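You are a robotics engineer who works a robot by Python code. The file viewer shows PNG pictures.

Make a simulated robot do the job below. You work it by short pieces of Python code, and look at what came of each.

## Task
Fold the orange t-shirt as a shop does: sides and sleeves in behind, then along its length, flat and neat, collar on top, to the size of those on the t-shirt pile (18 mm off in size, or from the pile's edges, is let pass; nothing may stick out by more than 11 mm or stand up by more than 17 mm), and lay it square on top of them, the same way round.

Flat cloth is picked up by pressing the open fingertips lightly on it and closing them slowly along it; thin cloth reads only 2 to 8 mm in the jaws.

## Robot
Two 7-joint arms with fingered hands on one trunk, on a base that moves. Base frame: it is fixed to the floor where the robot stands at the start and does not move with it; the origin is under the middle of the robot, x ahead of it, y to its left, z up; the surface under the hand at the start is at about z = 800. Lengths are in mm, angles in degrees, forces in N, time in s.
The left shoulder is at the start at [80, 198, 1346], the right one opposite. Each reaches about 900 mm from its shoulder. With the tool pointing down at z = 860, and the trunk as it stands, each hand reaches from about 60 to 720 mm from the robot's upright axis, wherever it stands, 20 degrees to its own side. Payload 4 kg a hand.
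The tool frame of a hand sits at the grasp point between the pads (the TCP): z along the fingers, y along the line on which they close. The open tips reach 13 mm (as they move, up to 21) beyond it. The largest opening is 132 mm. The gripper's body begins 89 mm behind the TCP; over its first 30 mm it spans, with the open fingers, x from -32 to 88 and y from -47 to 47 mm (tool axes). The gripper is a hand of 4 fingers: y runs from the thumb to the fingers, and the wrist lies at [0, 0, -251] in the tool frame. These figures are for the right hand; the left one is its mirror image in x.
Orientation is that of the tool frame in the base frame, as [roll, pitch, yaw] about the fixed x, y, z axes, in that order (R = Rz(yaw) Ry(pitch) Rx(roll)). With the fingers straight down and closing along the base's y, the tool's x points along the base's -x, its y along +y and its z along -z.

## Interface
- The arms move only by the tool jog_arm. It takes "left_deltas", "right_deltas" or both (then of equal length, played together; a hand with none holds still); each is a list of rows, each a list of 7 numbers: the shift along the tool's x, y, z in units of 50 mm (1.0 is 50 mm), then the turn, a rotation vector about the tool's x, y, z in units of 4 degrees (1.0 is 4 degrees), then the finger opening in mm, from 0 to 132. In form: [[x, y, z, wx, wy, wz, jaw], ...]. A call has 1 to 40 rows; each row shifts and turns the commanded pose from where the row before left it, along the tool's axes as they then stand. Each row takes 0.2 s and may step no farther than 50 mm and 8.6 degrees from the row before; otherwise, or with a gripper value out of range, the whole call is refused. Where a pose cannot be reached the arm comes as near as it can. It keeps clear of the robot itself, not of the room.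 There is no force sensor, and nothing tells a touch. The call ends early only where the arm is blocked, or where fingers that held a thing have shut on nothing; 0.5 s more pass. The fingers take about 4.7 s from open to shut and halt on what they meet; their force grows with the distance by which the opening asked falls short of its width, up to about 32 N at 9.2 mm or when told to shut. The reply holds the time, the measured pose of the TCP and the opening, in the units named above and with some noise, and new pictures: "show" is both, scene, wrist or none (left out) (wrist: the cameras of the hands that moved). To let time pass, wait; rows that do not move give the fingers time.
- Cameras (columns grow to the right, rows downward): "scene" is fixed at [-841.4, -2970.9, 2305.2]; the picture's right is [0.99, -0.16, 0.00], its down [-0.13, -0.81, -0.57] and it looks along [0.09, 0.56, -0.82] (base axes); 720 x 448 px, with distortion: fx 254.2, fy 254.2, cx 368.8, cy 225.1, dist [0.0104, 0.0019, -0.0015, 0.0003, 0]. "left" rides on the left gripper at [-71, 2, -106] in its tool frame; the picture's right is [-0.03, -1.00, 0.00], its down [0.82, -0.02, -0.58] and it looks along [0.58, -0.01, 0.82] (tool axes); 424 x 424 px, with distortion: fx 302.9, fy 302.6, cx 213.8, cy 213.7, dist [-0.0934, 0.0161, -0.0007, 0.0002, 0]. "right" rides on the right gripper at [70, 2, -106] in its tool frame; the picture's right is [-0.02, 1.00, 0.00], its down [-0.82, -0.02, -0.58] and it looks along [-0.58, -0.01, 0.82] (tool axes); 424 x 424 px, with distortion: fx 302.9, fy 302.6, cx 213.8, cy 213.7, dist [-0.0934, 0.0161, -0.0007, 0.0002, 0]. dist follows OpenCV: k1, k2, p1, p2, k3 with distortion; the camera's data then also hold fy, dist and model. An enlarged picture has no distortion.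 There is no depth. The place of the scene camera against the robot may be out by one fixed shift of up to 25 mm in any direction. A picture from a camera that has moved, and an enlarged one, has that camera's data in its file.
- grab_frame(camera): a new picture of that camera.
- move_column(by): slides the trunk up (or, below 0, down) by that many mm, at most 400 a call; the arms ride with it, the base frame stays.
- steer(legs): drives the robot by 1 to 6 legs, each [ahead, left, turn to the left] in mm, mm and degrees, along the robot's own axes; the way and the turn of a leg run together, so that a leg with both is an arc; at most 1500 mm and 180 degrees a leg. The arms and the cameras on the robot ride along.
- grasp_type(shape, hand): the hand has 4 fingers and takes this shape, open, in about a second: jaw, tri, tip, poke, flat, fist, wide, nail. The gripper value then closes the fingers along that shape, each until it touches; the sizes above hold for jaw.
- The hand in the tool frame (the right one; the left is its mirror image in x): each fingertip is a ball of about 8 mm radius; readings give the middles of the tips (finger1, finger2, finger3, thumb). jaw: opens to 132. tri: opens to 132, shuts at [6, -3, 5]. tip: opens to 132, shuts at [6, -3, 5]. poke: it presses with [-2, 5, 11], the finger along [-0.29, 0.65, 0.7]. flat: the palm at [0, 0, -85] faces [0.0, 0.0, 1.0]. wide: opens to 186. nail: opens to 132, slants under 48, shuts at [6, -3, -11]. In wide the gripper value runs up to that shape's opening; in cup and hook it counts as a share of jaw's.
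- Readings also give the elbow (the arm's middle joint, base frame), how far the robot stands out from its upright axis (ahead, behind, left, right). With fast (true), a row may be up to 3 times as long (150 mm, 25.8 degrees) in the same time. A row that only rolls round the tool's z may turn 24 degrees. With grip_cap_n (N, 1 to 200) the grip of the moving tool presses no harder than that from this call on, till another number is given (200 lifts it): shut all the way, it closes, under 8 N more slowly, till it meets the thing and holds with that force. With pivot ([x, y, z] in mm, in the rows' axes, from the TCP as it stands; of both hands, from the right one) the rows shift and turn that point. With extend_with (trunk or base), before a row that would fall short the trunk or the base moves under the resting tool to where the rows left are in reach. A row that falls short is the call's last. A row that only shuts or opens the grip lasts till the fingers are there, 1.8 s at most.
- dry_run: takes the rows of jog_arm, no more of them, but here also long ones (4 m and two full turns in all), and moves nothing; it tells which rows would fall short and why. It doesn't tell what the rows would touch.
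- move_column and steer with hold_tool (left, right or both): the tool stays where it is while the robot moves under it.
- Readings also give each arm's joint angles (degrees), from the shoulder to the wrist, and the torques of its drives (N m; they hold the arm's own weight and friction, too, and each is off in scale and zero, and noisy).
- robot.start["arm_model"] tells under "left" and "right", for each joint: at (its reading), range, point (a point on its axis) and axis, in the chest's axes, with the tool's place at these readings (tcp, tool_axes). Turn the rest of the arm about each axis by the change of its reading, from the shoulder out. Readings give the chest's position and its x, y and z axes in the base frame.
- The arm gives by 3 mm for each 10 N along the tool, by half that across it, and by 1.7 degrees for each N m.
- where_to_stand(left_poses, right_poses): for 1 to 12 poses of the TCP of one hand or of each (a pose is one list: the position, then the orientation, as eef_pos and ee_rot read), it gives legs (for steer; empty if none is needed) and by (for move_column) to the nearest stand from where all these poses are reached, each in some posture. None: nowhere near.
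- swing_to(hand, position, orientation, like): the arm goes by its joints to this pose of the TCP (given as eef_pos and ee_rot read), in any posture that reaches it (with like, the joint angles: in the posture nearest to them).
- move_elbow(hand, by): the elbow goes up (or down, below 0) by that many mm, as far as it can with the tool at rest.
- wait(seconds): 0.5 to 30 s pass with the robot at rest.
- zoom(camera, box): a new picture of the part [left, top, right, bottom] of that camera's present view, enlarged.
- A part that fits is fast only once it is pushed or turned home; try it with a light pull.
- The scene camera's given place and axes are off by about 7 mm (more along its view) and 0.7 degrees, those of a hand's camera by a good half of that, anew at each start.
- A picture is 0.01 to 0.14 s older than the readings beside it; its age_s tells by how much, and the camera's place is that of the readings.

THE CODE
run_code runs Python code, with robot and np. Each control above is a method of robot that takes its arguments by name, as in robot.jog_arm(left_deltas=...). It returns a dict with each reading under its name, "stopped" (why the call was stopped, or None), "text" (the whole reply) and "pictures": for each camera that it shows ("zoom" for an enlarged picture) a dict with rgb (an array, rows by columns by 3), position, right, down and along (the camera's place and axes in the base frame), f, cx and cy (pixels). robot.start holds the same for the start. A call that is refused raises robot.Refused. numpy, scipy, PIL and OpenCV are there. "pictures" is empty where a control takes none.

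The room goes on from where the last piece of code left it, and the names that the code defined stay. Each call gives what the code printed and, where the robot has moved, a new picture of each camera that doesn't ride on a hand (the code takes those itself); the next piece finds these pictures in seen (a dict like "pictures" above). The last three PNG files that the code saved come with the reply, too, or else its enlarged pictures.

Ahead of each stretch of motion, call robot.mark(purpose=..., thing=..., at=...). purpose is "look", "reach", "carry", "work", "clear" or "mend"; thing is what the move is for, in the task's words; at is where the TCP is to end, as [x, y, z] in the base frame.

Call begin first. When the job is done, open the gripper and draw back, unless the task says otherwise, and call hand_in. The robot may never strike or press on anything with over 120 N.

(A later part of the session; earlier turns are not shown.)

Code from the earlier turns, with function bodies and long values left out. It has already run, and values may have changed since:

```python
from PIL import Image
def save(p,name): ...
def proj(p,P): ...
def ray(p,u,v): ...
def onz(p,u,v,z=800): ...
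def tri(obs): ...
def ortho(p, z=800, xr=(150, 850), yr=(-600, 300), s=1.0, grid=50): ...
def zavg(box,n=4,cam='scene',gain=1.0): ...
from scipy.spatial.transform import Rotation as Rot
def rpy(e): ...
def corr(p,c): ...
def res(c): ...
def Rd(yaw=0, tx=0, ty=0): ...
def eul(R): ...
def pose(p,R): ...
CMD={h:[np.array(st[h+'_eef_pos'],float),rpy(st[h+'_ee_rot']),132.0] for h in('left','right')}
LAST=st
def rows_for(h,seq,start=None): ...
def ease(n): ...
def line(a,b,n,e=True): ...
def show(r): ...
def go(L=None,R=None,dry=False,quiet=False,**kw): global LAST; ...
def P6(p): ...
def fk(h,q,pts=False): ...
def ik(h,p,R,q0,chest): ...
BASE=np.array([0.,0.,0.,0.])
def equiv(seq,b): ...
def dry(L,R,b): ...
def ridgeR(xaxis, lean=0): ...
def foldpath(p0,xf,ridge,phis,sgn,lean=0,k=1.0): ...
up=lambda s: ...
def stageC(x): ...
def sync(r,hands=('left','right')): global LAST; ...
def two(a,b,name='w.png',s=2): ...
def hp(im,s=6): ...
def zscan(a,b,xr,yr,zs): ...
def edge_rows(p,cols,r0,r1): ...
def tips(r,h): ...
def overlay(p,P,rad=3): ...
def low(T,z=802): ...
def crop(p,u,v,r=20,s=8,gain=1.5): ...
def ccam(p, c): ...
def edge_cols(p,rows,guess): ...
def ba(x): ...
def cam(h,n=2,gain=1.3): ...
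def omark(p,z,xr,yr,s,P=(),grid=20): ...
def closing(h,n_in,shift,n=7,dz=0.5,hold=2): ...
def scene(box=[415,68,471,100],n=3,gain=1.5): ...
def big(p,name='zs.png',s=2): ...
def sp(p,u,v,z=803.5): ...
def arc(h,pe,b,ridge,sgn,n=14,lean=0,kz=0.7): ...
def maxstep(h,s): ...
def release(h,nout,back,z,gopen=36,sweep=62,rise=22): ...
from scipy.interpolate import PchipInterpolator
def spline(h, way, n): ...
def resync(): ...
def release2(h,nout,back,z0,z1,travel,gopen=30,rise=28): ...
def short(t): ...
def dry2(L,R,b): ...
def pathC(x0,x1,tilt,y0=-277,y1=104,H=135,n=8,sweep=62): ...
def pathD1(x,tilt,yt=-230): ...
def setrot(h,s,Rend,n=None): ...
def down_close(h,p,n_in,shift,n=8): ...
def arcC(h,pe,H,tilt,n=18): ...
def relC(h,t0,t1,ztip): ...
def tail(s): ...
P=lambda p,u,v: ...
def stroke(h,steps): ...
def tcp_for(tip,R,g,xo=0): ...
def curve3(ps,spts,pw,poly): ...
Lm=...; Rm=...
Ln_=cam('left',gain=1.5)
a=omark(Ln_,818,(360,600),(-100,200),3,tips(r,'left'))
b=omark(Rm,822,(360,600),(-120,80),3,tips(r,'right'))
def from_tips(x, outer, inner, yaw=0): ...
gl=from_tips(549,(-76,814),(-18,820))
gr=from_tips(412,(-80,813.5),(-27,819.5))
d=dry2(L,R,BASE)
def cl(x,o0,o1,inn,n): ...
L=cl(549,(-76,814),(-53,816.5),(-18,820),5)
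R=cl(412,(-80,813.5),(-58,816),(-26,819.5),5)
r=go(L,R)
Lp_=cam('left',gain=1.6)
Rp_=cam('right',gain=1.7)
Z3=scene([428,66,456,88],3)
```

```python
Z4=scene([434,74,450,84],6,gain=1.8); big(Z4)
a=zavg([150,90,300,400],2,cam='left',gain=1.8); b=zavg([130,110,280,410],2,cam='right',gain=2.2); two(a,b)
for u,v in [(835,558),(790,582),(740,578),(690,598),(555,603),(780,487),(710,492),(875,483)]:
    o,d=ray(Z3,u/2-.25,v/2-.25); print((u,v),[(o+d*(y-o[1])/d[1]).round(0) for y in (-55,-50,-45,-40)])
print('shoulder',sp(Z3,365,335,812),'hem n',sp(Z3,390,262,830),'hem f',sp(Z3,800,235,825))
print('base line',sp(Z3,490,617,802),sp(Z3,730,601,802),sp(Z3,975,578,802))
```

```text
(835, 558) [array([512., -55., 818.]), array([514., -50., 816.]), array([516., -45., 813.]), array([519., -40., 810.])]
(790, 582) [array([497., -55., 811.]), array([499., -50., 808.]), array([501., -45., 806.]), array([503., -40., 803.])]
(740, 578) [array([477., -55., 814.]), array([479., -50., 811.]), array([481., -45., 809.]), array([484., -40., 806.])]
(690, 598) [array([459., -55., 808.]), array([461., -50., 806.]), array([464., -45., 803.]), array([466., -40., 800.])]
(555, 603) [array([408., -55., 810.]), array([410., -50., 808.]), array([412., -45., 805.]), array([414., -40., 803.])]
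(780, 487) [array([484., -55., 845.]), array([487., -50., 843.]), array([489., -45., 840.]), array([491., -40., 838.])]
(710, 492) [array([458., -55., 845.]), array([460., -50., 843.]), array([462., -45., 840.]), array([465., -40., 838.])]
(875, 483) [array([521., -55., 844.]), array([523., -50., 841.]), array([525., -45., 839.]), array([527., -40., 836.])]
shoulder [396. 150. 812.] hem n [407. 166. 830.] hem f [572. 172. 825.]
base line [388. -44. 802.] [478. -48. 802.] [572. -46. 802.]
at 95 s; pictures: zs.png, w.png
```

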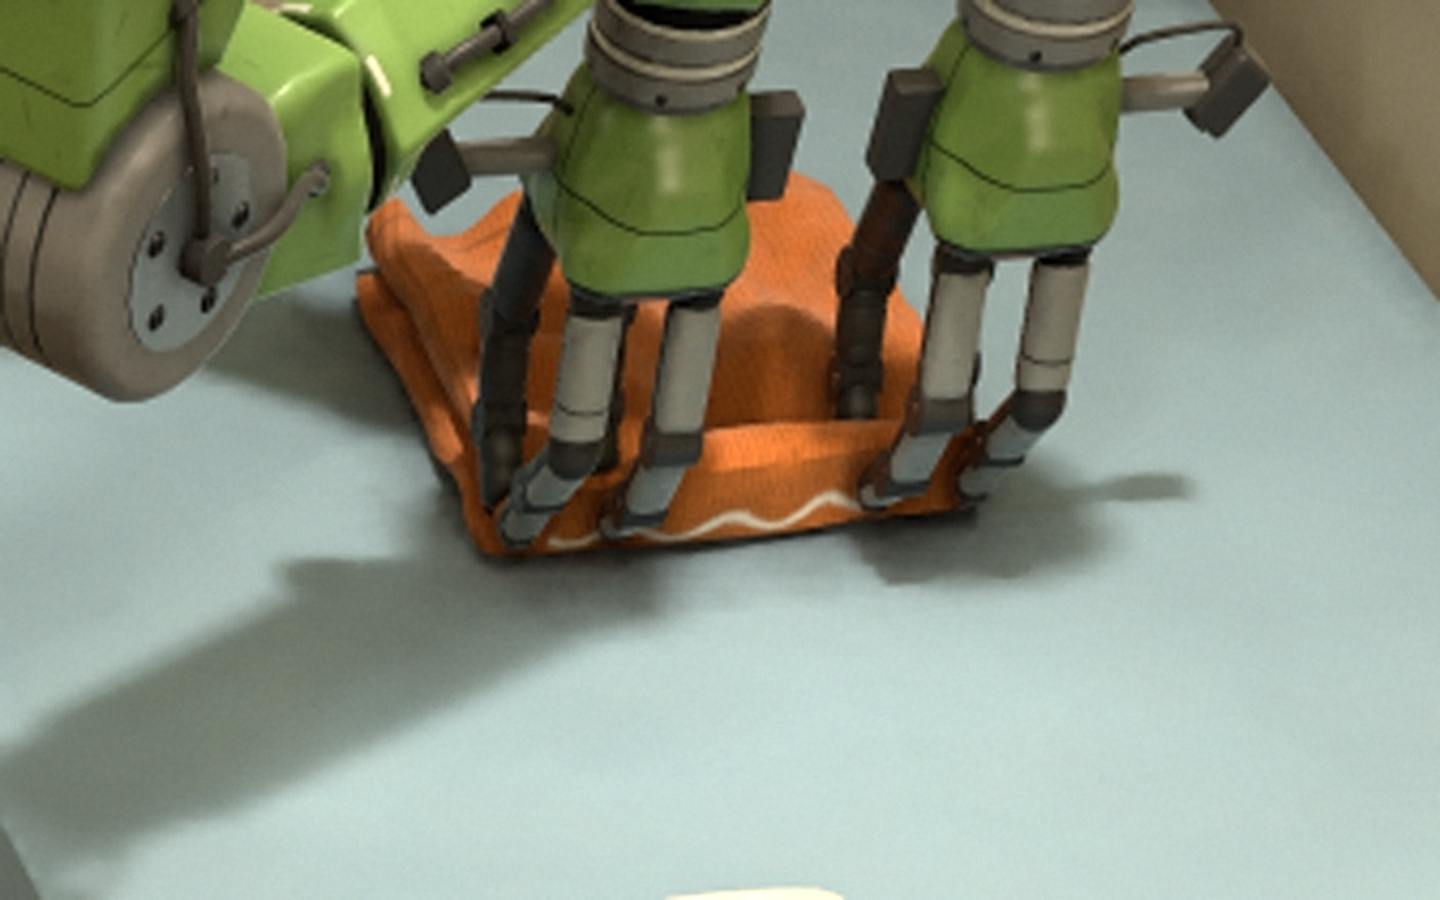

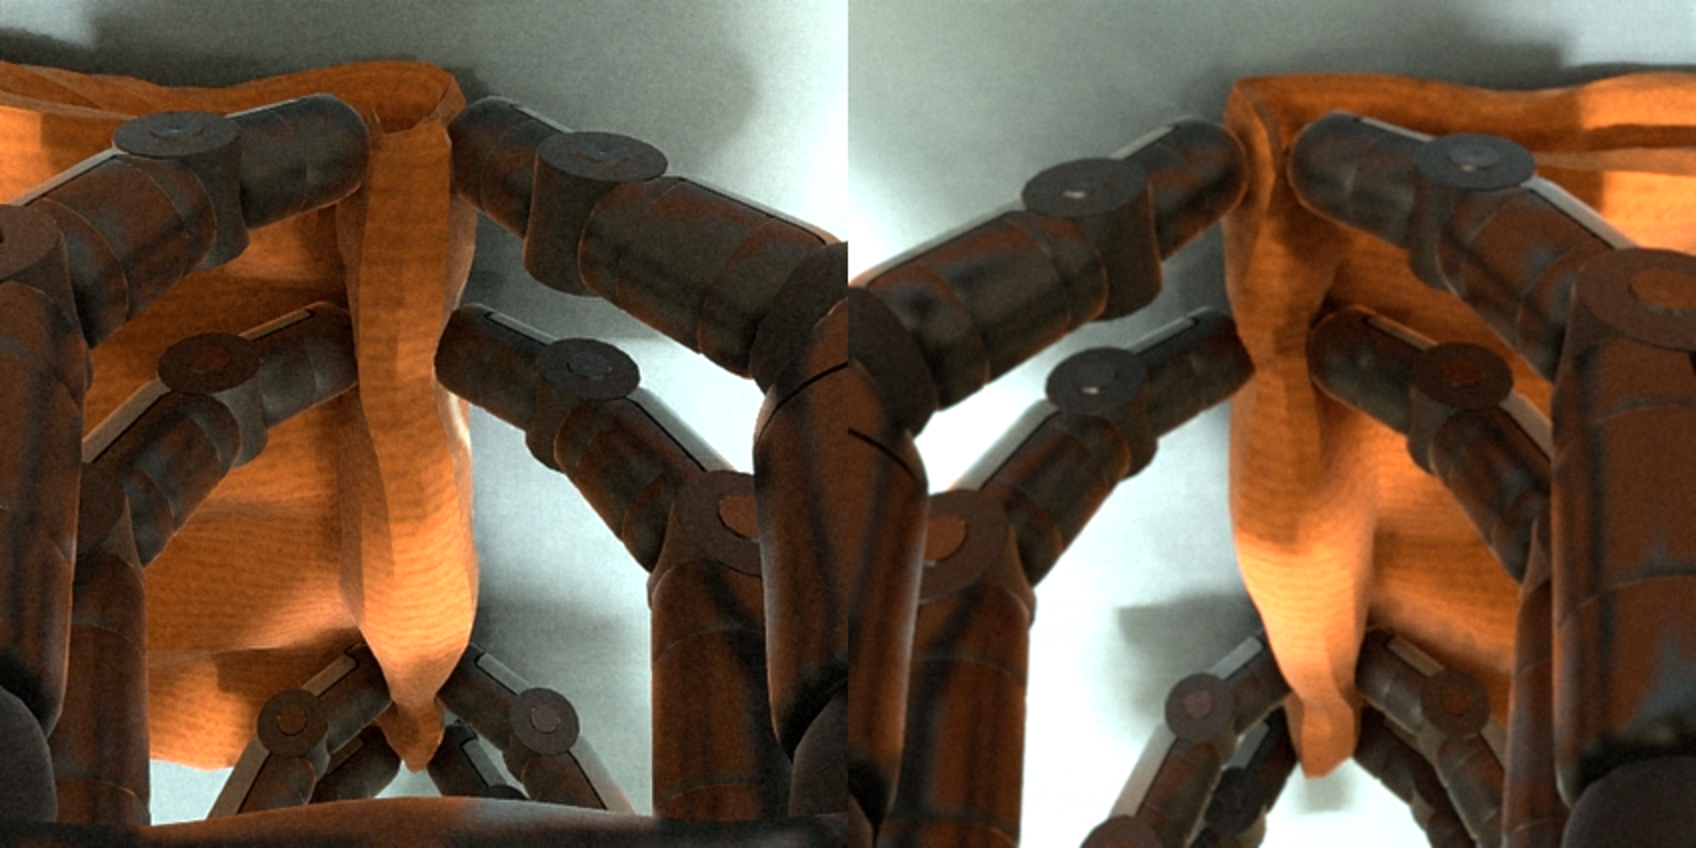

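```python
sync(LAST,hands=()); print(BASE); BASE[3]=0
XC=320.; HS=68.5
def lay(x,t0,t1,yend=-364,zend=860):
    dy=[-262,-235,-195,-135,-70,-25,0]; dz=[250,215,192,150,95,42,0]
    return [[np.array([x,yend+a,zend+b]),Rd(0,tx=-(t0+(t1-t0)*i/6)),0] for i,(a,b) in enumerate(zip(dy,dz))]+[[np.array([x,yend+30,zend+30]),Rd(0,tx=-t1),40]]
def plan(b2,tl,tr,dz=80):
    b1=[BASE[0],BASE[1],BASE[2],dz]; out={}
    for h,x,t in (('left',XC+HS,tl),('right',XC-HS,tr)):
        E=equiv(lay(x,*t),b2); a=CMD[h]; 
        rv=Rot.from_matrix(a[1].T@E[0][1]).as_rotvec(); lift=[]
        for f in (.25,.5,.75):
            p=a[0]+(E[0][0]-a[0])*np.array([f**1.5,f**1.5,f]); lift.append([p,a[1]@Rot.from_rotvec(rv*f).as_matrix(),0])
        out[h]=lift+E
    return short(robot.dry_run(left_deltas=rows_for('left',out['left']),right_deltas=rows_for('right',out['right']))['text'])
import itertools
for bx,by,hd in ((-30,-300,-10),(-30,-250,-10),(0,-200,-10),(0,-250,-10),(30,-200,-10),(30,-150,-10),(0,-200,-25),(30,-150,-25)):
    for tl,tr in (((35,40),(35,25)),((35,40),(35,35)),((40,45),(40,40))):
        print((bx,by,hd),tl,tr,plan([bx,by,hd,80],tl,tr))
```

```text
[133.8         -0.2         -9.97379398   0.3       ]
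(-30, -300, -10) (35, 40) (35, 25) l[6, 7, 8, 9, 10, 11] joint 5 at its end (1 is at the  38.0/1.0 | r[7, 8, 9, 10, 11] the arm would meet the other arm 12.0/0.0
(-30, -300, -10) (35, 40) (35, 35) l[6, 7, 8, 9, 10, 11] joint 5 at its end (1 is at the  38.0/1.0 | r[7, 8, 9, 10, 11] the arm would meet the other arm 31.0/0.0
(-30, -300, -10) (40, 45) (40, 40) l[4, 5, 6, 7, 8, 9, 10, 11] joint 3, 5 at its end (1 is at t 10.0/2.0 | r[6, 7, 8, 9, 10, 11] the arm would meet the other arm 23.0/0.0
(-30, -250, -10) (35, 40) (35, 25) l[5, 6, 7, 8, 9, 10, 11] joint 3, 5 at its end (1 is at t 12.0/1.0 | r[7, 8, 9, 10, 11] the arm would meet the other arm 9.0/0.0
(-30, -250, -10) (35, 40) (35, 35) l[5, 6, 7, 8, 9, 10, 11] joint 3, 5 at its end (1 is at t 12.0/1.0 | r[7, 8, 9, 10, 11] the arm would meet the other arm 40.0/0.0
(-30, -250, -10) (40, 45) (40, 40) l[4, 5, 6, 7, 8, 9, 10, 11] joint 3, 5 at its end (1 is at t 33.0/4.0 | r[6, 7, 8, 9, 10, 11] the arm would meet the other arm 16.0/0.0
(0, -200, -10) (35, 40) (35, 25) l[5, 6, 7, 8, 9, 10, 11] joint 5 at its end (1 is at the  25.0/1.0 | r[4, 8, 9, 10, 11] the arm would meet the robot's b 23.0/2.0
(0, -200, -10) (35, 40) (35, 35) l[5, 6, 7, 8, 9, 10, 11] joint 5 at its end (1 is at the  25.0/1.0 | r[4, 7, 8, 9, 10, 11] the arm would meet the robot's b 23.0/2.0
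(0, -200, -10) (40, 45) (40, 40) l[4, 5, 6, 7, 8, 9, 10, 11] joint 5 at its end (1 is at the  44.0/4.0 | r[7, 8, 9, 10, 11] the arm would meet the other arm 55.0/0.0
(0, -250, -10) (35, 40) (35, 25) l[6, 7, 8, 9, 10, 11] joint 5 at its end (1 is at the  29.0/1.0 | r[8, 9, 10, 11] the arm would meet the other arm 73.0/2.0
(0, -250, -10) (35, 40) (35, 35) l[6, 7, 8, 9, 10, 11] joint 5 at its end (1 is at the  29.0/1.0 | r[7, 8, 9, 10, 11] the arm would meet the other arm 12.0/0.0
(0, -250, -10) (40, 45) (40, 40) l[4, 5, 6, 7, 8, 9, 10, 11] joint 3, 5 at its end (1 is at t 11.0/2.0 | r[6, 7, 8, 9, 10, 11] the arm would meet the other arm 4.0/0.0
(30, -200, -10) (35, 40) (35, 25) l[6, 7, 8, 9, 10, 11] joint 5 at its end (1 is at the  22.0/1.0 | r[4, 8, 9, 10, 11] the arm would meet the robot's b 35.0/2.0
(30, -200, -10) (35, 40) (35, 35) l[6, 7, 8, 9, 10, 11] joint 5 at its end (1 is at the  22.0/1.0 | r[4, 8, 9, 10, 11] the arm would meet the robot's b 35.0/2.0
(30, -200, -10) (40, 45) (40, 40) l[4, 5, 6, 7, 8, 9, 10, 11] joint 3, 5 at its end (1 is at t 13.0/2.0 | r[4, 7, 8, 9, 10, 11] the arm would meet the robot's b 9.0/1.0
(30, -150, -10) (35, 40) (35, 25) l[4, 5, 6, 7, 8, 9, 10, 11] joint 5 at its end (1 is at the  4.0/0.0 | r[4, 8, 9, 10, 11] the arm would meet the robot's b 101.0/6.0
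(30, -150, -10) (35, 40) (35, 35) l[4, 5, 6, 7, 8, 9, 10, 11] joint 5 at its end (1 is at the  4.0/0.0 | r[4, 7, 8, 9, 10] the arm would meet the robot's b 101.0/6.0
(30, -150, -10) (40, 45) (40, 40) l[4, 5, 6, 7, 8, 9, 10, 11] joint 3, 5 at its end (1 is at t 42.0/4.0 | r[4, 7, 8, 9, 10, 11] the arm would meet the robot's b 78.0/6.0
(0, -200, -25) (35, 40) (35, 25) l[7, 8, 9, 10, 11] joint 3, 5 at its end (1 is at t 49.0/1.0 | r[8, 9, 10, 11] the arm would meet the other arm 19.0/0.0
(0, -200, -25) (35, 40) (35, 35) l[7, 8, 9, 10, 11] joint 3, 5 at its end (1 is at t 49.0/1.0 | r[8, 9, 10, 11] the arm would meet the other arm 49.0/0.0
(0, -200, -25) (40, 45) (40, 40) l[5, 6, 7, 8, 9, 10, 11] joint 3, 5 at its end (1 is at t 23.0/1.0 | r[7, 8, 9, 10, 11] the arm would meet the other arm 25.0/0.0
(30, -150, -25) (35, 40) (35, 25) l[7, 8, 9, 10, 11] joint 5 at its end (1 is at the  41.0/0.0 | r[9, 10, 11] the arm would meet the other arm 55.0/1.0
(30, -150, -25) (35, 40) (35, 35) l[7, 8, 9, 10, 11] joint 5 at its end (1 is at the  41.0/0.0 | r[8, 9, 10, 11] the arm would meet the other arm 21.0/0.0
(30, -150, -25) (40, 45) (40, 40) l[5, 6, 7, 8, 9, 10, 11] joint 5 at its end (1 is at the  28.0/1.0 | r[7, 8, 9, 10, 11] the arm would meet the other arm 12.0/0.0
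at 95 s; pictures: scene
```

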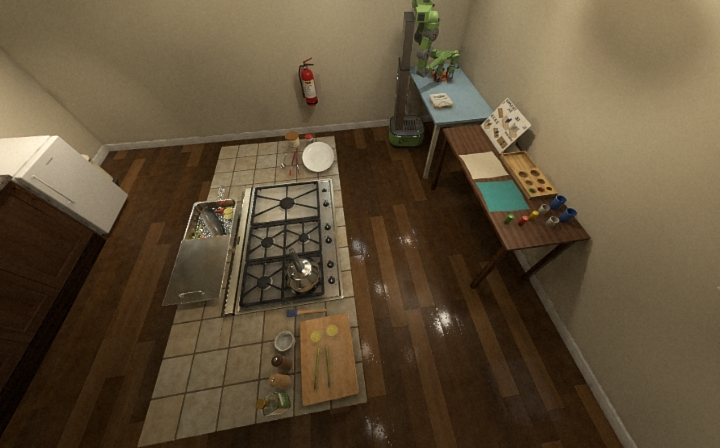

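```python
import time
t0=time.time(); OKS=[]; RES={}
for hd in (-10,-25,-40):
  for bx in (-70,-20,30):
    for by in (-350,-280,-210,-140):
      for tl,tr in (((25,25),(32,15)),((30,35),(35,28))):
        o=plan([bx,by,hd,80],tl,tr); RES[(bx,by,hd,tl,tr)]=o
        if o=='ok' or o.count(',')<=2: print((bx,by,hd),tl,tr,o)
print(time.time()-t0)
```

```text
(-70, -350, -10) (25, 25) (32, 15) l[9, 10] joint 5 at its end (1 is at the  5.0/0.0 | r[10, 11] the arm would meet the other arm 44.0/3.0
(-20, -350, -10) (25, 25) (32, 15) l[10] joint 5 at its end (1 is at the  38.0/1.0 | r[4, 10] joint 2, 6 at its end (1 is at t 78.0/8.0
(-20, -280, -10) (25, 25) (32, 15) l[10, 11] joint 3, 5 at its end (1 is at t 51.0/1.0 | r[10] the arm would meet the other arm 15.0/1.0
(-20, -140, -10) (25, 25) (32, 15) l[9, 10, 11] joint 5 at its end (1 is at the  42.0/0.0 | r[4] the arm would meet the robot's b 110.0/7.0
(30, -210, -10) (25, 25) (32, 15) l[9, 10, 11] joint 5 at its end (1 is at the  6.0/0.0 | r[4] the arm would meet the robot's b 37.0/2.0
(30, -140, -10) (25, 25) (32, 15) l[4, 10, 11] the arm would meet the other arm 61.0/3.0 | r[4] the arm would meet the robot's b 128.0/7.0
(-70, -350, -25) (25, 25) (32, 15) l[10] joint 5 at its end (1 is at the  39.0/0.0 | r[10] the arm would meet the other arm 36.0/2.0
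(-70, -280, -25) (25, 25) (32, 15) l[10, 11] joint 3, 5 at its end (1 is at t 50.0/1.0 | r[10] the arm would meet the other arm 29.0/2.0
(-20, -350, -25) (25, 25) (32, 15) l[10] joint 3, 5 at its end (1 is at t 38.0/1.0 | r[10, 11] the arm would meet the other arm 46.0/3.0
(-20, -280, -25) (25, 25) (32, 15) l[10, 11] joint 3, 5 at its end (1 is at t 50.0/1.0 | r[10] the arm would meet the other arm 17.0/1.0
(-20, -210, -25) (25, 25) (32, 15) l[9, 10, 11] joint 5 at its end (1 is at the  7.0/0.0
(-20, -140, -25) (25, 25) (32, 15) l[10, 11] joint 3, 5 at its end (1 is at t 50.0/1.0
(30, -280, -25) (25, 25) (32, 15) l[10, 11] joint 3, 5 at its end (1 is at t 51.0/1.0
(30, -210, -25) (25, 25) (32, 15) l[10, 11] joint 3, 5 at its end (1 is at t 39.0/1.0
(30, -140, -25) (25, 25) (32, 15) l[10, 11] joint 3, 5 at its end (1 is at t 26.0/1.0
(-70, -280, -40) (25, 25) (32, 15) l[10] joint 5 at its end (1 is at the  50.0/0.0 | r[10, 11] the arm would meet the other arm 35.0/2.0
(-70, -210, -40) (25, 25) (32, 15) l[10, 11] joint 3, 5 at its end (1 is at t 50.0/1.0 | r[10] the arm would meet the other arm 8.0/0.0
(-70, -140, -40) (25, 25) (32, 15) l[10, 11] joint 3, 5 at its end (1 is at t 51.0/1.0
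(-20, -350, -40) (25, 25) (32, 15) l[10] joint 5 at its end (1 is at the  38.0/0.0 | r[9, 10, 11] the arm would meet the other arm 64.0/2.0
(-20, -210, -40) (25, 25) (32, 15) l[10, 11] joint 3, 5 at its end (1 is at t 50.0/1.0
(-20, -140, -40) (25, 25) (32, 15) l[10, 11] joint 3, 5 at its end (1 is at t 38.0/1.0
(30, -210, -40) (25, 25) (32, 15) l[9, 10, 11] joint 5 at its end (1 is at the  7.0/0.0
(30, -140, -40) (25, 25) (32, 15) l[10, 11] joint 3, 5 at its end (1 is at t 26.0/1.0
48.56121301651001
at 95 s; pictures: scene
```

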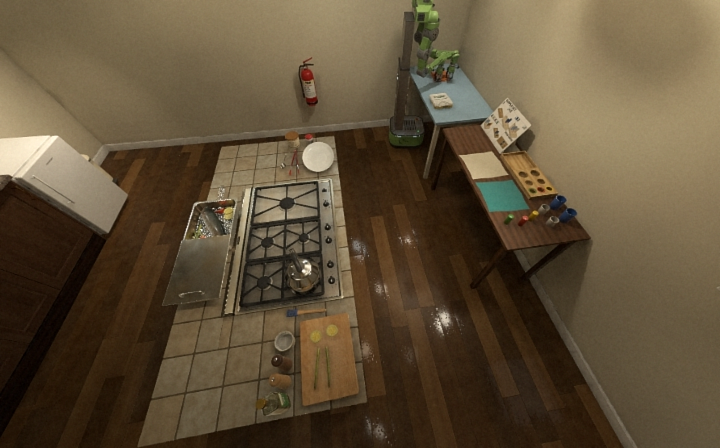

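```python
def lay2(x,ts,yend=-364,zend=860):
    dy=[-262,-235,-195,-135,-70,-25,0]; dz=[245,215,192,150,95,42,0]
    s=[[np.array([x,yend+a,zend+b]),Rd(0,tx=-t),0] for a,b,t in zip(dy,dz,np.interp(range(7),[0,3,6],ts))]
    return s+[[np.array([x,yend+35,zend]),s[-1][1],40],[np.array([x,yend+45,zend+60]),s[-1][1],40]]
def plan2(b2,tl,tr,dz2,k=4):
    out={}
    for h,x,t in (('left',XC+HS,tl),('right',XC-HS,tr)):
        s=lay2(x,t); E=equiv(s[:k+1],b2)+equiv(s[k:],b2[:3]+[dz2]); a=CMD[h]
        rv=Rot.from_matrix(a[1].T@E[0][1]).as_rotvec(); lift=[]
        for f in (.25,.5,.75):
            p=a[0]+(E[0][0]-a[0])*np.array([f**1.5,f**1.5,f]); lift.append([p,a[1]@Rot.from_rotvec(rv*f).as_matrix(),0])
        out[h]=lift+E
    return short(robot.dry_run(left_deltas=rows_for('left',out['left']),right_deltas=rows_for('right',out['right']))['text'])
for b in ((0,-180,-25),(30,-170,-25),(30,-140,-30),(40,-110,-35),(20,-130,-35)):
    for tl,tr in (((25,25,25),(32,25,18)),((28,28,32),(33,28,25)),((30,30,38),(33,30,33))):
        for dz2 in (-20,-80):
            print(b,tl,tr,dz2,plan2(list(b)+[80],tl,tr,dz2))
```

```text
(0, -180, -25) (25, 25, 25) (32, 25, 18) -20 ok
(0, -180, -25) (25, 25, 25) (32, 25, 18) -80 r[9, 13] joint 3, 6 at its end (1 is at t 19.0/0.0
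(0, -180, -25) (28, 28, 32) (33, 28, 25) -20 l[11, 12] joint 5 at its end (1 is at the  22.0/1.0
(0, -180, -25) (28, 28, 32) (33, 28, 25) -80 r[9, 10, 13] joint 3, 6 at its end (1 is at t 20.0/0.0
(0, -180, -25) (30, 30, 38) (33, 30, 33) -20 l[8, 9, 10, 11, 12, 13] joint 5 at its end (1 is at the  37.0/1.0 | r[11, 12, 13] the arm would meet the other arm 12.0/0.0
(0, -180, -25) (30, 30, 38) (33, 30, 33) -80 l[8, 11, 12, 13] joint 5 at its end (1 is at the  37.0/1.0 | r[9, 10, 13] joint 3, 6 at its end (1 is at t 21.0/0.0
(30, -170, -25) (25, 25, 25) (32, 25, 18) -20 ok
(30, -170, -25) (25, 25, 25) (32, 25, 18) -80 r[9, 10, 13] joint 2, 6 at its end (1 is at t 24.0/0.0
(30, -170, -25) (28, 28, 32) (33, 28, 25) -20 l[11, 12] joint 5 at its end (1 is at the  20.0/1.0
(30, -170, -25) (28, 28, 32) (33, 28, 25) -80 r[9, 10, 13] joint 2, 6 at its end (1 is at t 26.0/0.0
(30, -170, -25) (30, 30, 38) (33, 30, 33) -20 l[8, 10, 11, 12, 13] joint 5 at its end (1 is at the  27.0/1.0 | r[12] the arm would meet the other arm 35.0/0.0
(30, -170, -25) (30, 30, 38) (33, 30, 33) -80 l[8, 11, 12, 13] joint 5 at its end (1 is at the  27.0/1.0 | r[9, 10, 13] joint 2, 6 at its end (1 is at t 27.0/0.0
(30, -140, -30) (25, 25, 25) (32, 25, 18) -20 ok
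(30, -140, -30) (25, 25, 25) (32, 25, 18) -80 r[13] joint 3, 6 at its end (1 is at t 10.0/0.0
(30, -140, -30) (28, 28, 32) (33, 28, 25) -20 l[11, 12] joint 5 at its end (1 is at the  13.0/0.0
(30, -140, -30) (28, 28, 32) (33, 28, 25) -80 r[13] joint 3, 6 at its end (1 is at t 20.0/0.0
(30, -140, -30) (30, 30, 38) (33, 30, 33) -20 l[8, 11, 12, 13] joint 3, 5 at its end (1 is at t 12.0/1.0 | r[12] the arm would meet the other arm 13.0/0.0
(30, -140, -30) (30, 30, 38) (33, 30, 33) -80 l[8, 11, 12, 13] joint 3, 5 at its end (1 is at t 12.0/1.0 | r[13] joint 3, 6 at its end (1 is at t 34.0/0.0
(40, -110, -35) (25, 25, 25) (32, 25, 18) -20 ok
(40, -110, -35) (25, 25, 25) (32, 25, 18) -80 ok
(40, -110, -35) (28, 28, 32) (33, 28, 25) -20 l[12] joint 3, 5 at its end (1 is at t 24.0/1.0
(40, -110, -35) (28, 28, 32) (33, 28, 25) -80 r[13] joint 3, 6 at its end (1 is at t 5.0/0.0
(40, -110, -35) (30, 30, 38) (33, 30, 33) -20 l[11, 12, 13] joint 5 at its end (1 is at the  49.0/3.0
(40, -110, -35) (30, 30, 38) (33, 30, 33) -80 l[11, 12] joint 5 at its end (1 is at the  11.0/1.0 | r[13] joint 3, 6 at its end (1 is at t 14.0/0.0
(20, -130, -35) (25, 25, 25) (32, 25, 18) -20 ok
(20, -130, -35) (25, 25, 25) (32, 25, 18) -80 r[13] joint 3, 6 at its end (1 is at t 4.0/0.0
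(20, -130, -35) (28, 28, 32) (33, 28, 25) -20 l[11, 12] joint 5 at its end (1 is at the  14.0/0.0
(20, -130, -35) (28, 28, 32) (33, 28, 25) -80 r[13] joint 3, 6 at its end (1 is at t 11.0/0.0
(20, -130, -35) (30, 30, 38) (33, 30, 33) -20 l[8, 11, 12, 13] joint 3, 5 at its end (1 is at t 12.0/1.0 | r[12] the arm would meet the other arm 16.0/0.0
(20, -130, -35) (30, 30, 38) (33, 30, 33) -80 l[8, 11, 12, 13] joint 3, 5 at its end (1 is at t 12.0/1.0 | r[13] joint 3, 6 at its end (1 is at t 19.0/0.0
at 95 s; pictures: scene
```

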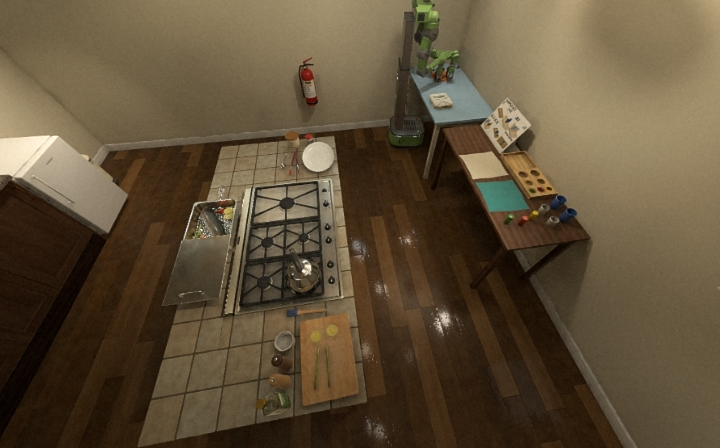

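```python
B2=[20,-160,-27,80]
for tl,tr in (((25,22,20),(32,24,20)),((25,20,16),(32,22,16))):
    for dz2 in (80,30,-20): print(tl,tr,dz2,plan2(B2,tl,tr,dz2))
sq=lambda h:[[CMD[h][0].copy(),CMD[h][1],g] for g in (8,0,0)]
r=go(sq('left'),sq('right'))
print(r['trunk travel left (down, up)'])
r=robot.move_column(by=78); sync(r); show(r)
Lq=cam('left',gain=1.6); Rq=cam('right',gain=1.7); two(Lq,Rq)
Z3=scene([424,62,460,90],3); big(Z3)
```

```text
(25, 22, 20) (32, 24, 20) 80 ok
(25, 22, 20) (32, 24, 20) 30 ok
(25, 22, 20) (32, 24, 20) -20 ok
(25, 20, 16) (32, 22, 16) 80 ok
(25, 20, 16) (32, 22, 16) 30 ok
(25, 20, 16) (32, 22, 16) -20 ok
t 97.2 stopped None
left pos [550.2, -35.8, 822.6] cmd [549.  -36.  823.2] rot [174.3, 0.0, 179.9] grip 9.6
   tips [[-18.3, 8.7, 3.0], [17.7, 8.7, 2.9], [18.0, -10.0, 4.0], [-17.8, -8.4, 4.0]] 
   q [-28.6, -14.9, 48.6, 64.6, 130.1, 127.4, -97.7] tau [0.16, 7.55, 8.78, 7.65, -0.23, -0.14, 0.02]
right pos [412.7, -43.1, 823.2] cmd [412.  -42.5 822.7] rot [173.6, 0.2, 179.9] grip 0.0
   tips [[17.5, 8.6, 6.8], [-18.2, 8.0, 4.5], [-18.5, -7.7, 6.5], [18.0, -7.0, 6.2]] 
   q [-40.6, -20.8, 17.8, 109.7, 138.7, 129.7, 75.2] tau [0.11, 3.48, 6.94, 6.23, 0.09, 0.14, -0.05]
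chest [134.8, -0.4, 1346.3] base [135.4, 1.0, -10.1]
[-756.0, 84.0]
t 99.0 stopped None
left pos [550.4, -35.8, 899.8] cmd [550.4 -35.8 899.8] rot [174.3, 0.0, 179.9] grip 9.6
   tips [[-18.3, 8.7, 3.0], [17.7, 8.7, 2.9], [18.0, -10.0, 4.0], [-17.8, -8.4, 4.0]] 
   q [-28.6, -14.9, 48.4, 64.9, 130.1, 127.4, -97.7] tau [0.02, 8.13, 9.37, 8.72, -0.29, -0.06, -0.03]
right pos [412.8, -43.0, 899.8] cmd [412.8 -43.  899.8] rot [173.7, 0.2, 179.9] grip 0.0
   tips [[17.5, 8.6, 6.8], [-18.2, 8.0, 4.5], [-18.5, -7.7, 6.5], [18.0, -7.0, 6.2]] 
   q [-40.6, -20.9, 18.1, 109.4, 138.8, 129.5, 75.4] tau [-0.13, 3.27, 7.8, 7.53, 0.08, 0.28, -0.03]
chest [135.3, -0.3, 1423.8] base [135.4, 1.0, -10.1]
at 99 s; pictures: scene, w.png, zs.png
```

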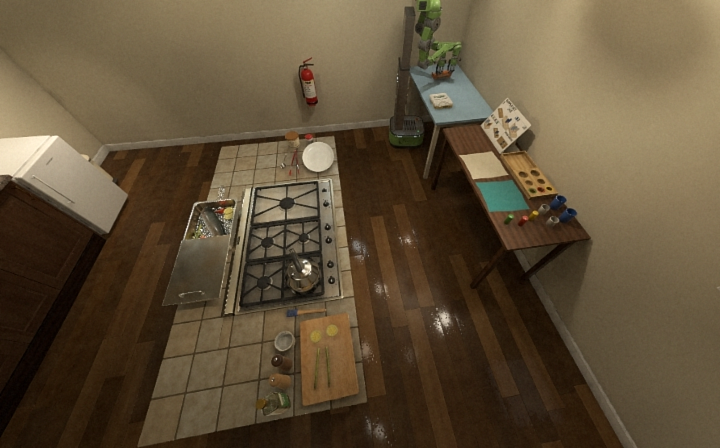

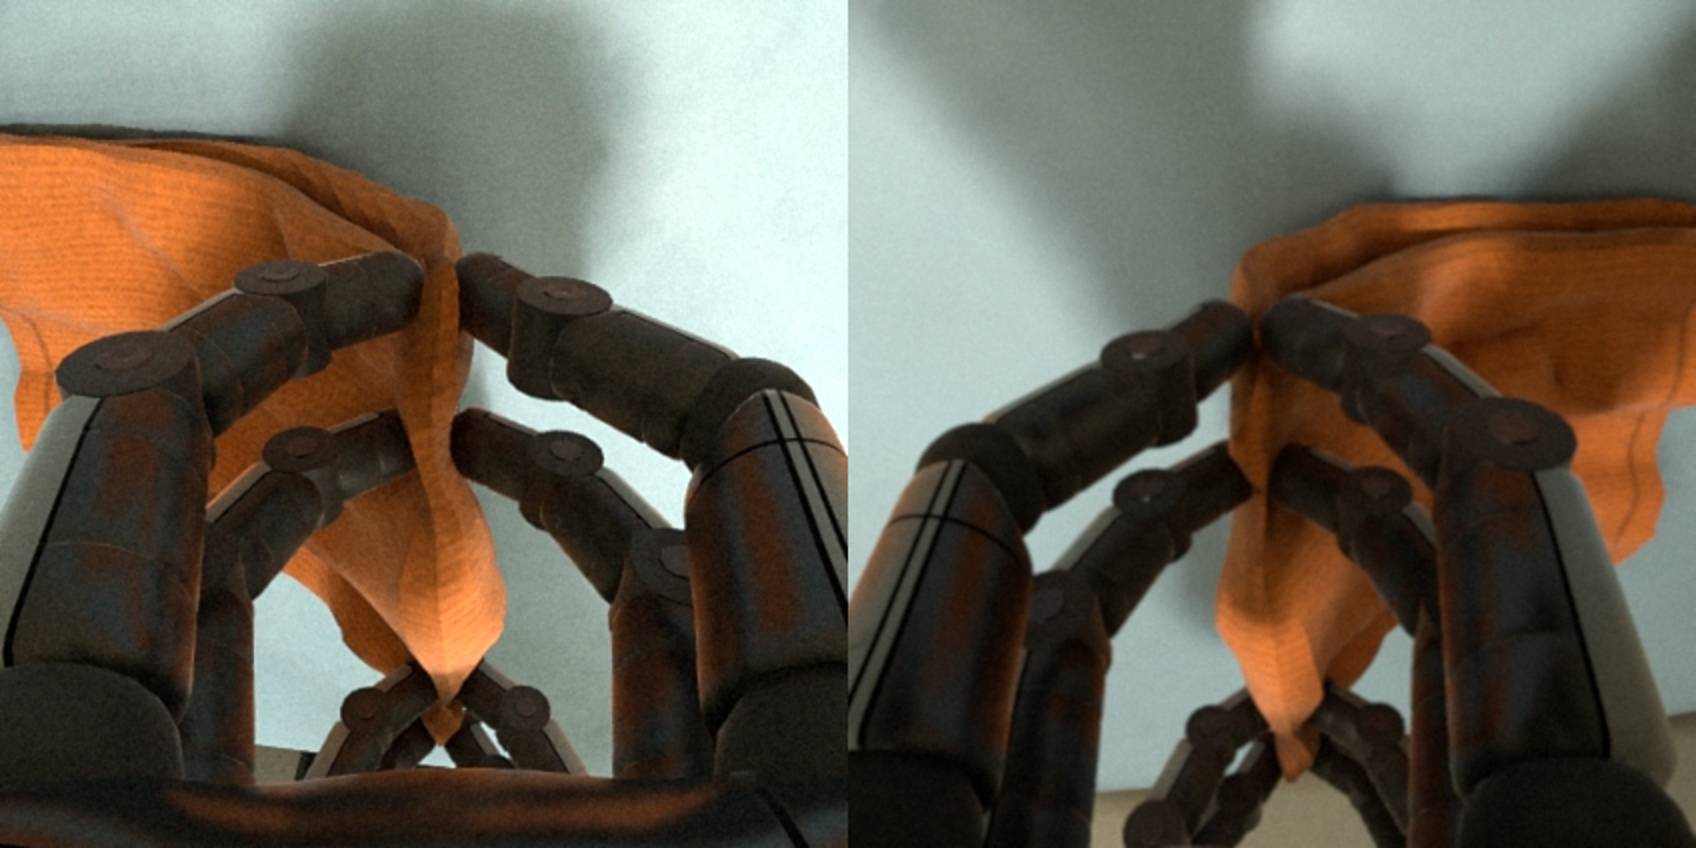

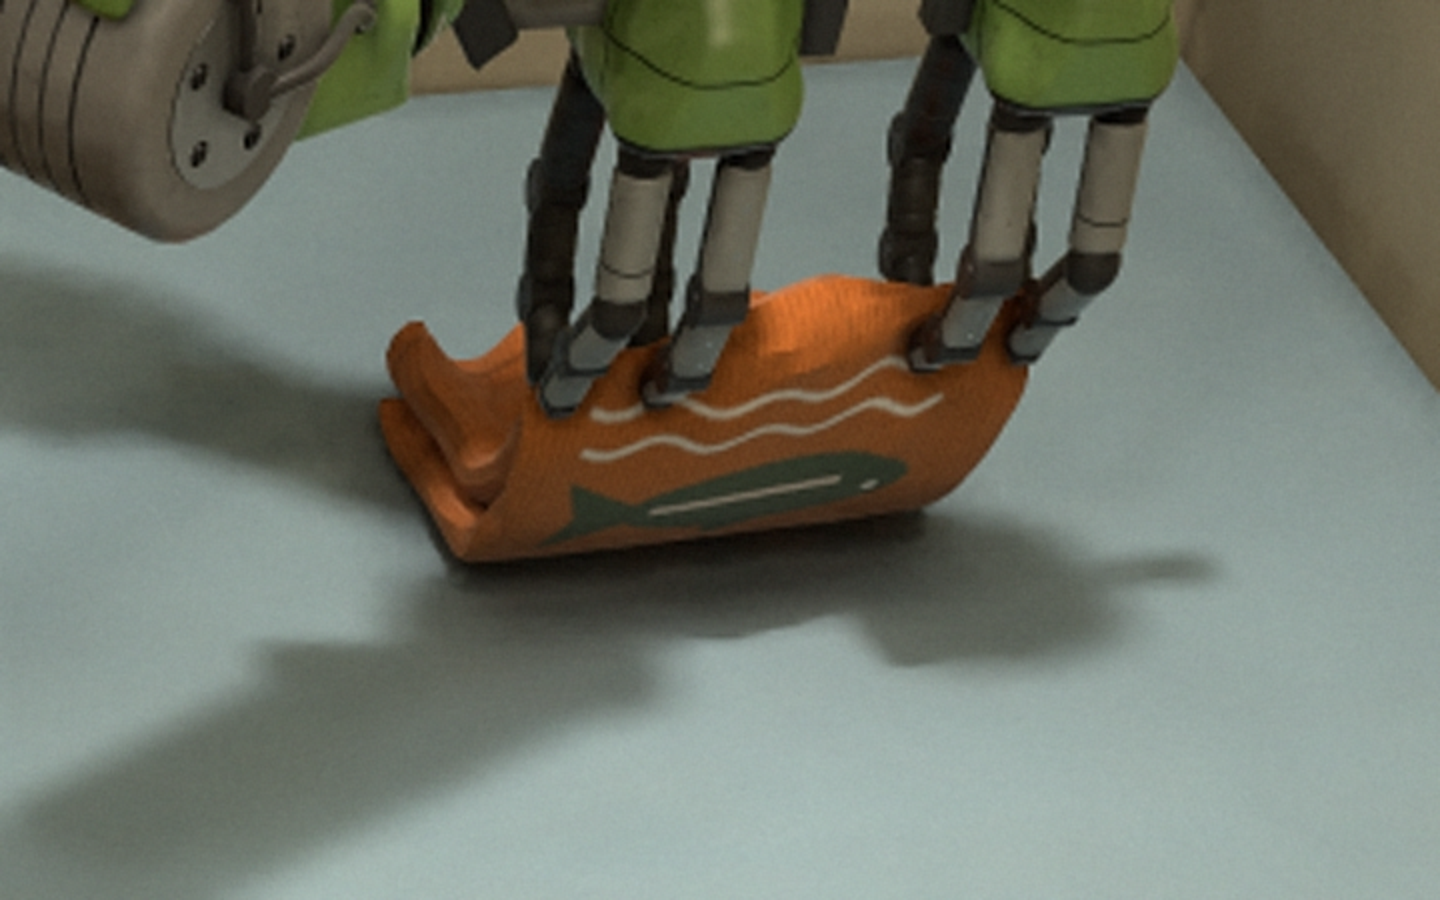

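```python
a=zavg([140,120,270,280],3,cam='right',gain=2.6); b=zavg([180,300,270,410],3,cam='left',gain=2.0); two(a,b)
Z4=scene([432,70,442,80],6,gain=2.0); big(Z4)
print(tips(r,'right').round(1),tips(r,'left').round(1))
```

```text
[[395.3 -33.7 893.9]
 [431.  -34.6 896.3]
 [431.3 -50.  892.6]
 [394.8 -49.2 892.8]] [[568.7 -26.9 897.7]
 [532.7 -26.8 897.8]
 [532.4 -45.3 894.8]
 [568.2 -43.8 895. ]]
at 99 s; pictures: w.png, zs.png
```

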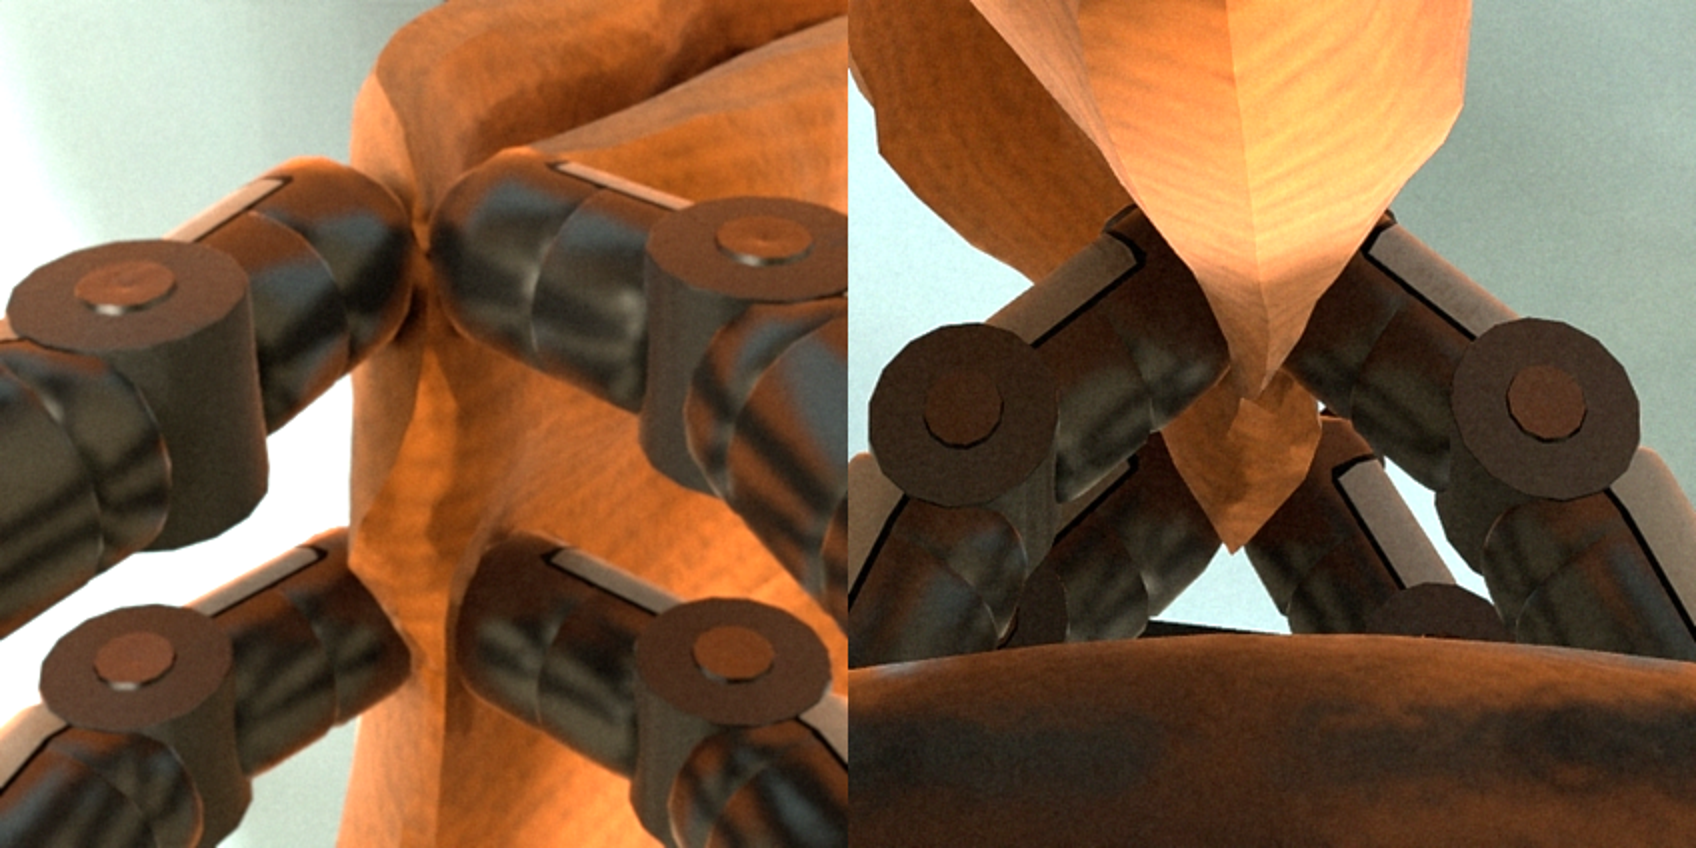

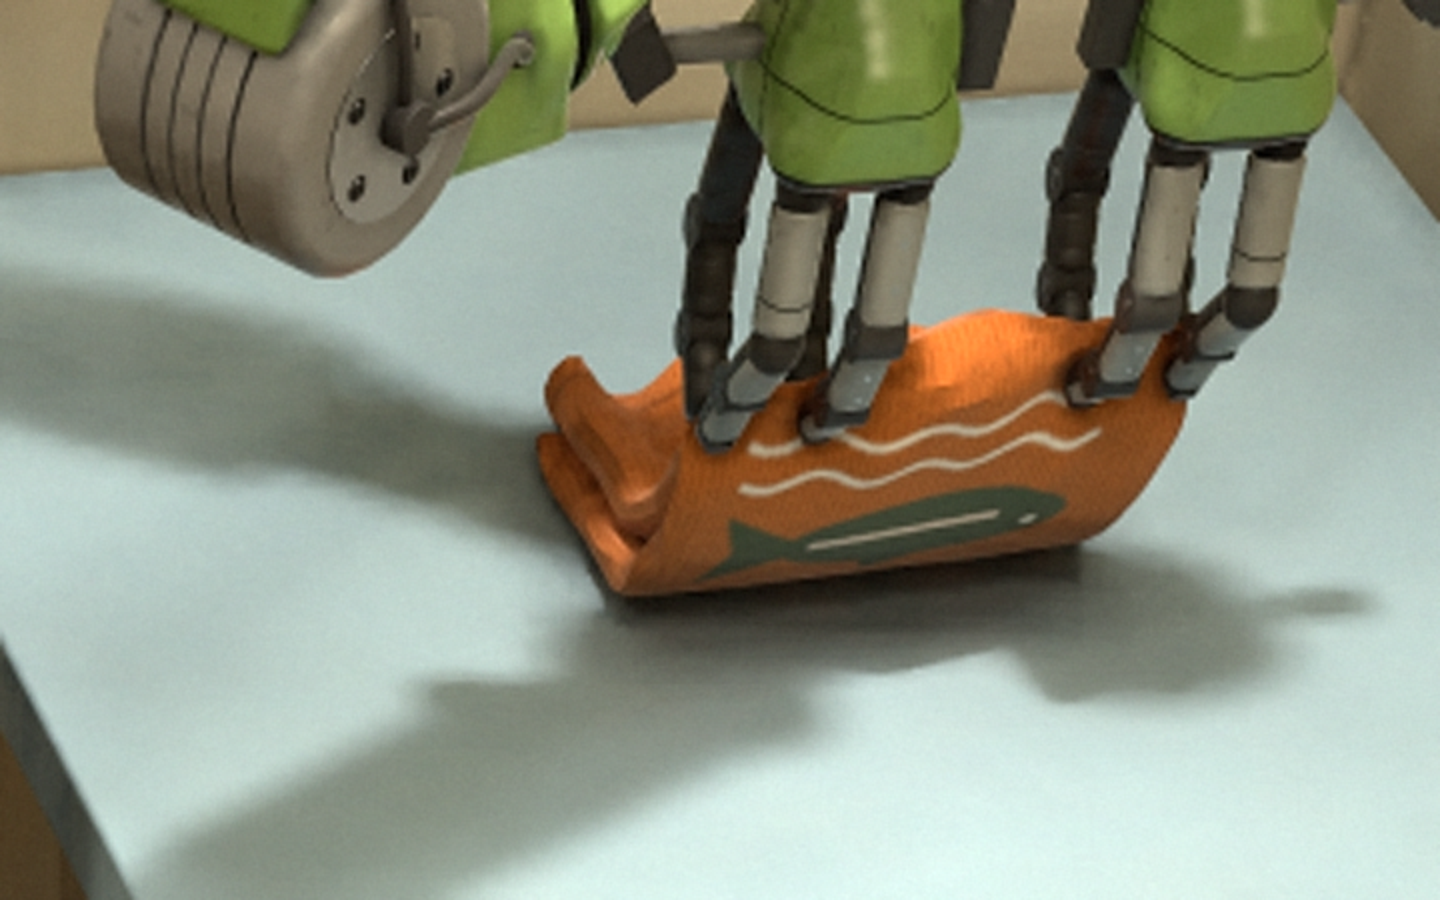

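```python
print(BASE,CMD['left'][2],CMD['right'][2])
robot.mark(purpose='carry',thing='folded orange t-shirt, to the t-shirt pile',at=[251,-358,857])
def pair(m,psi,dzr,yaw,tl,tr,hs=68.8):
    e=np.array([np.cos(np.radians(psi)),np.sin(np.radians(psi)),0]); m=np.array(m,float)
    Rz=Rot.from_euler('z',yaw,degrees=True).as_matrix()
    return [m+hs*e-[0,0,dzr/2],Rz@Rd(0,tx=-tl),0],[m-hs*e+[0,0,dzr/2],Rz@Rd(0,tx=-tr),0]
m0=(CMD['left'][0]+CMD['right'][0])/2
mE=equiv([[np.array([XC,-622,1103.]),Rd(0),0]],B2[:3]+[BASE[3]])[0][0]; yE=BASE[2]-B2[2]; print(m0,mE,yE)
K=np.array([[0,*m0,3,0,0,-5.7,-6.3],
            [.25,m0[0]+4,-62,975,4,3,1.5,4,5],
            [.5,m0[0]+18,-135,1055,7,6,6,15,20],
            [.75,m0[0]+50,-265,1095,13,8,13,23,29],
            [1,*mE,yE,8,yE,25,32]])
f=PchipInterpolator(K[:,0],K[:,1:]); ts=np.linspace(0,1,25)[1:]
PP=[pair(v[:3],*v[3:]) for v in f(ts)]
LL=[p[0] for p in PP]; RR_=[p[1] for p in PP]
d=dry2(LL,RR_,BASE); print(d,maxstep('left',LL),maxstep('right',RR_))
if d=='ok':
    r=go(LL[:13],RR_[:13])
    a=zavg([140,120,270,280],2,cam='right',gain=2.6); b=cam('left',gain=1.6); two(b,a)
    Z3=scene([420,50,468,92],3); big(Z3)
```

```text
[134.2          0.          -9.97379398  77.8       ] 0 0
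[481.6 -39.4 899.8] [ 556.32906956 -353.90824889 1103.        ] 17.026206022432667
ok (np.float64(24.352409590240228), np.float64(2.0861452220515844)) (np.float64(27.06001596187859), np.float64(2.8411992200320197))
t 102.5 stopped None
left pos [570.8, -143.4, 1061.0] cmd [ 571.7 -143.7 1060.6] rot [-163.6, 0.1, -173.2] grip 9.6
   tips [[-18.1, 7.5, 3.2], [17.7, 8.7, 2.9], [18.0, -10.0, 4.0], [-17.8, -8.4, 4.0]] 
   q [-28.9, -8.4, 56.6, 73.6, 137.5, 140.8, -93.7] tau [0.15, 9.49, 10.45, 7.87, 0.08, -0.02, 0.07]
right pos [436.4, -162.9, 1067.2] cmd [ 435.4 -162.3 1067. ] rot [-158.3, 0.0, -172.8] grip 0.0
   tips [[17.3, 8.7, 6.5], [-18.2, 8.0, 4.5], [-17.7, -7.8, 6.0], [18.0, -7.0, 6.2]] 
   q [-39.5, -58.9, 95.0, 75.5, 82.8, 164.0, 28.4] tau [0.44, 3.02, 11.07, 7.12, -0.4, -0.3, 0.03]
chest [135.6, -0.9, 1423.9] base [135.4, 1.0, -10.1]
at 105 s; pictures: scene, w.png, zs.png
```

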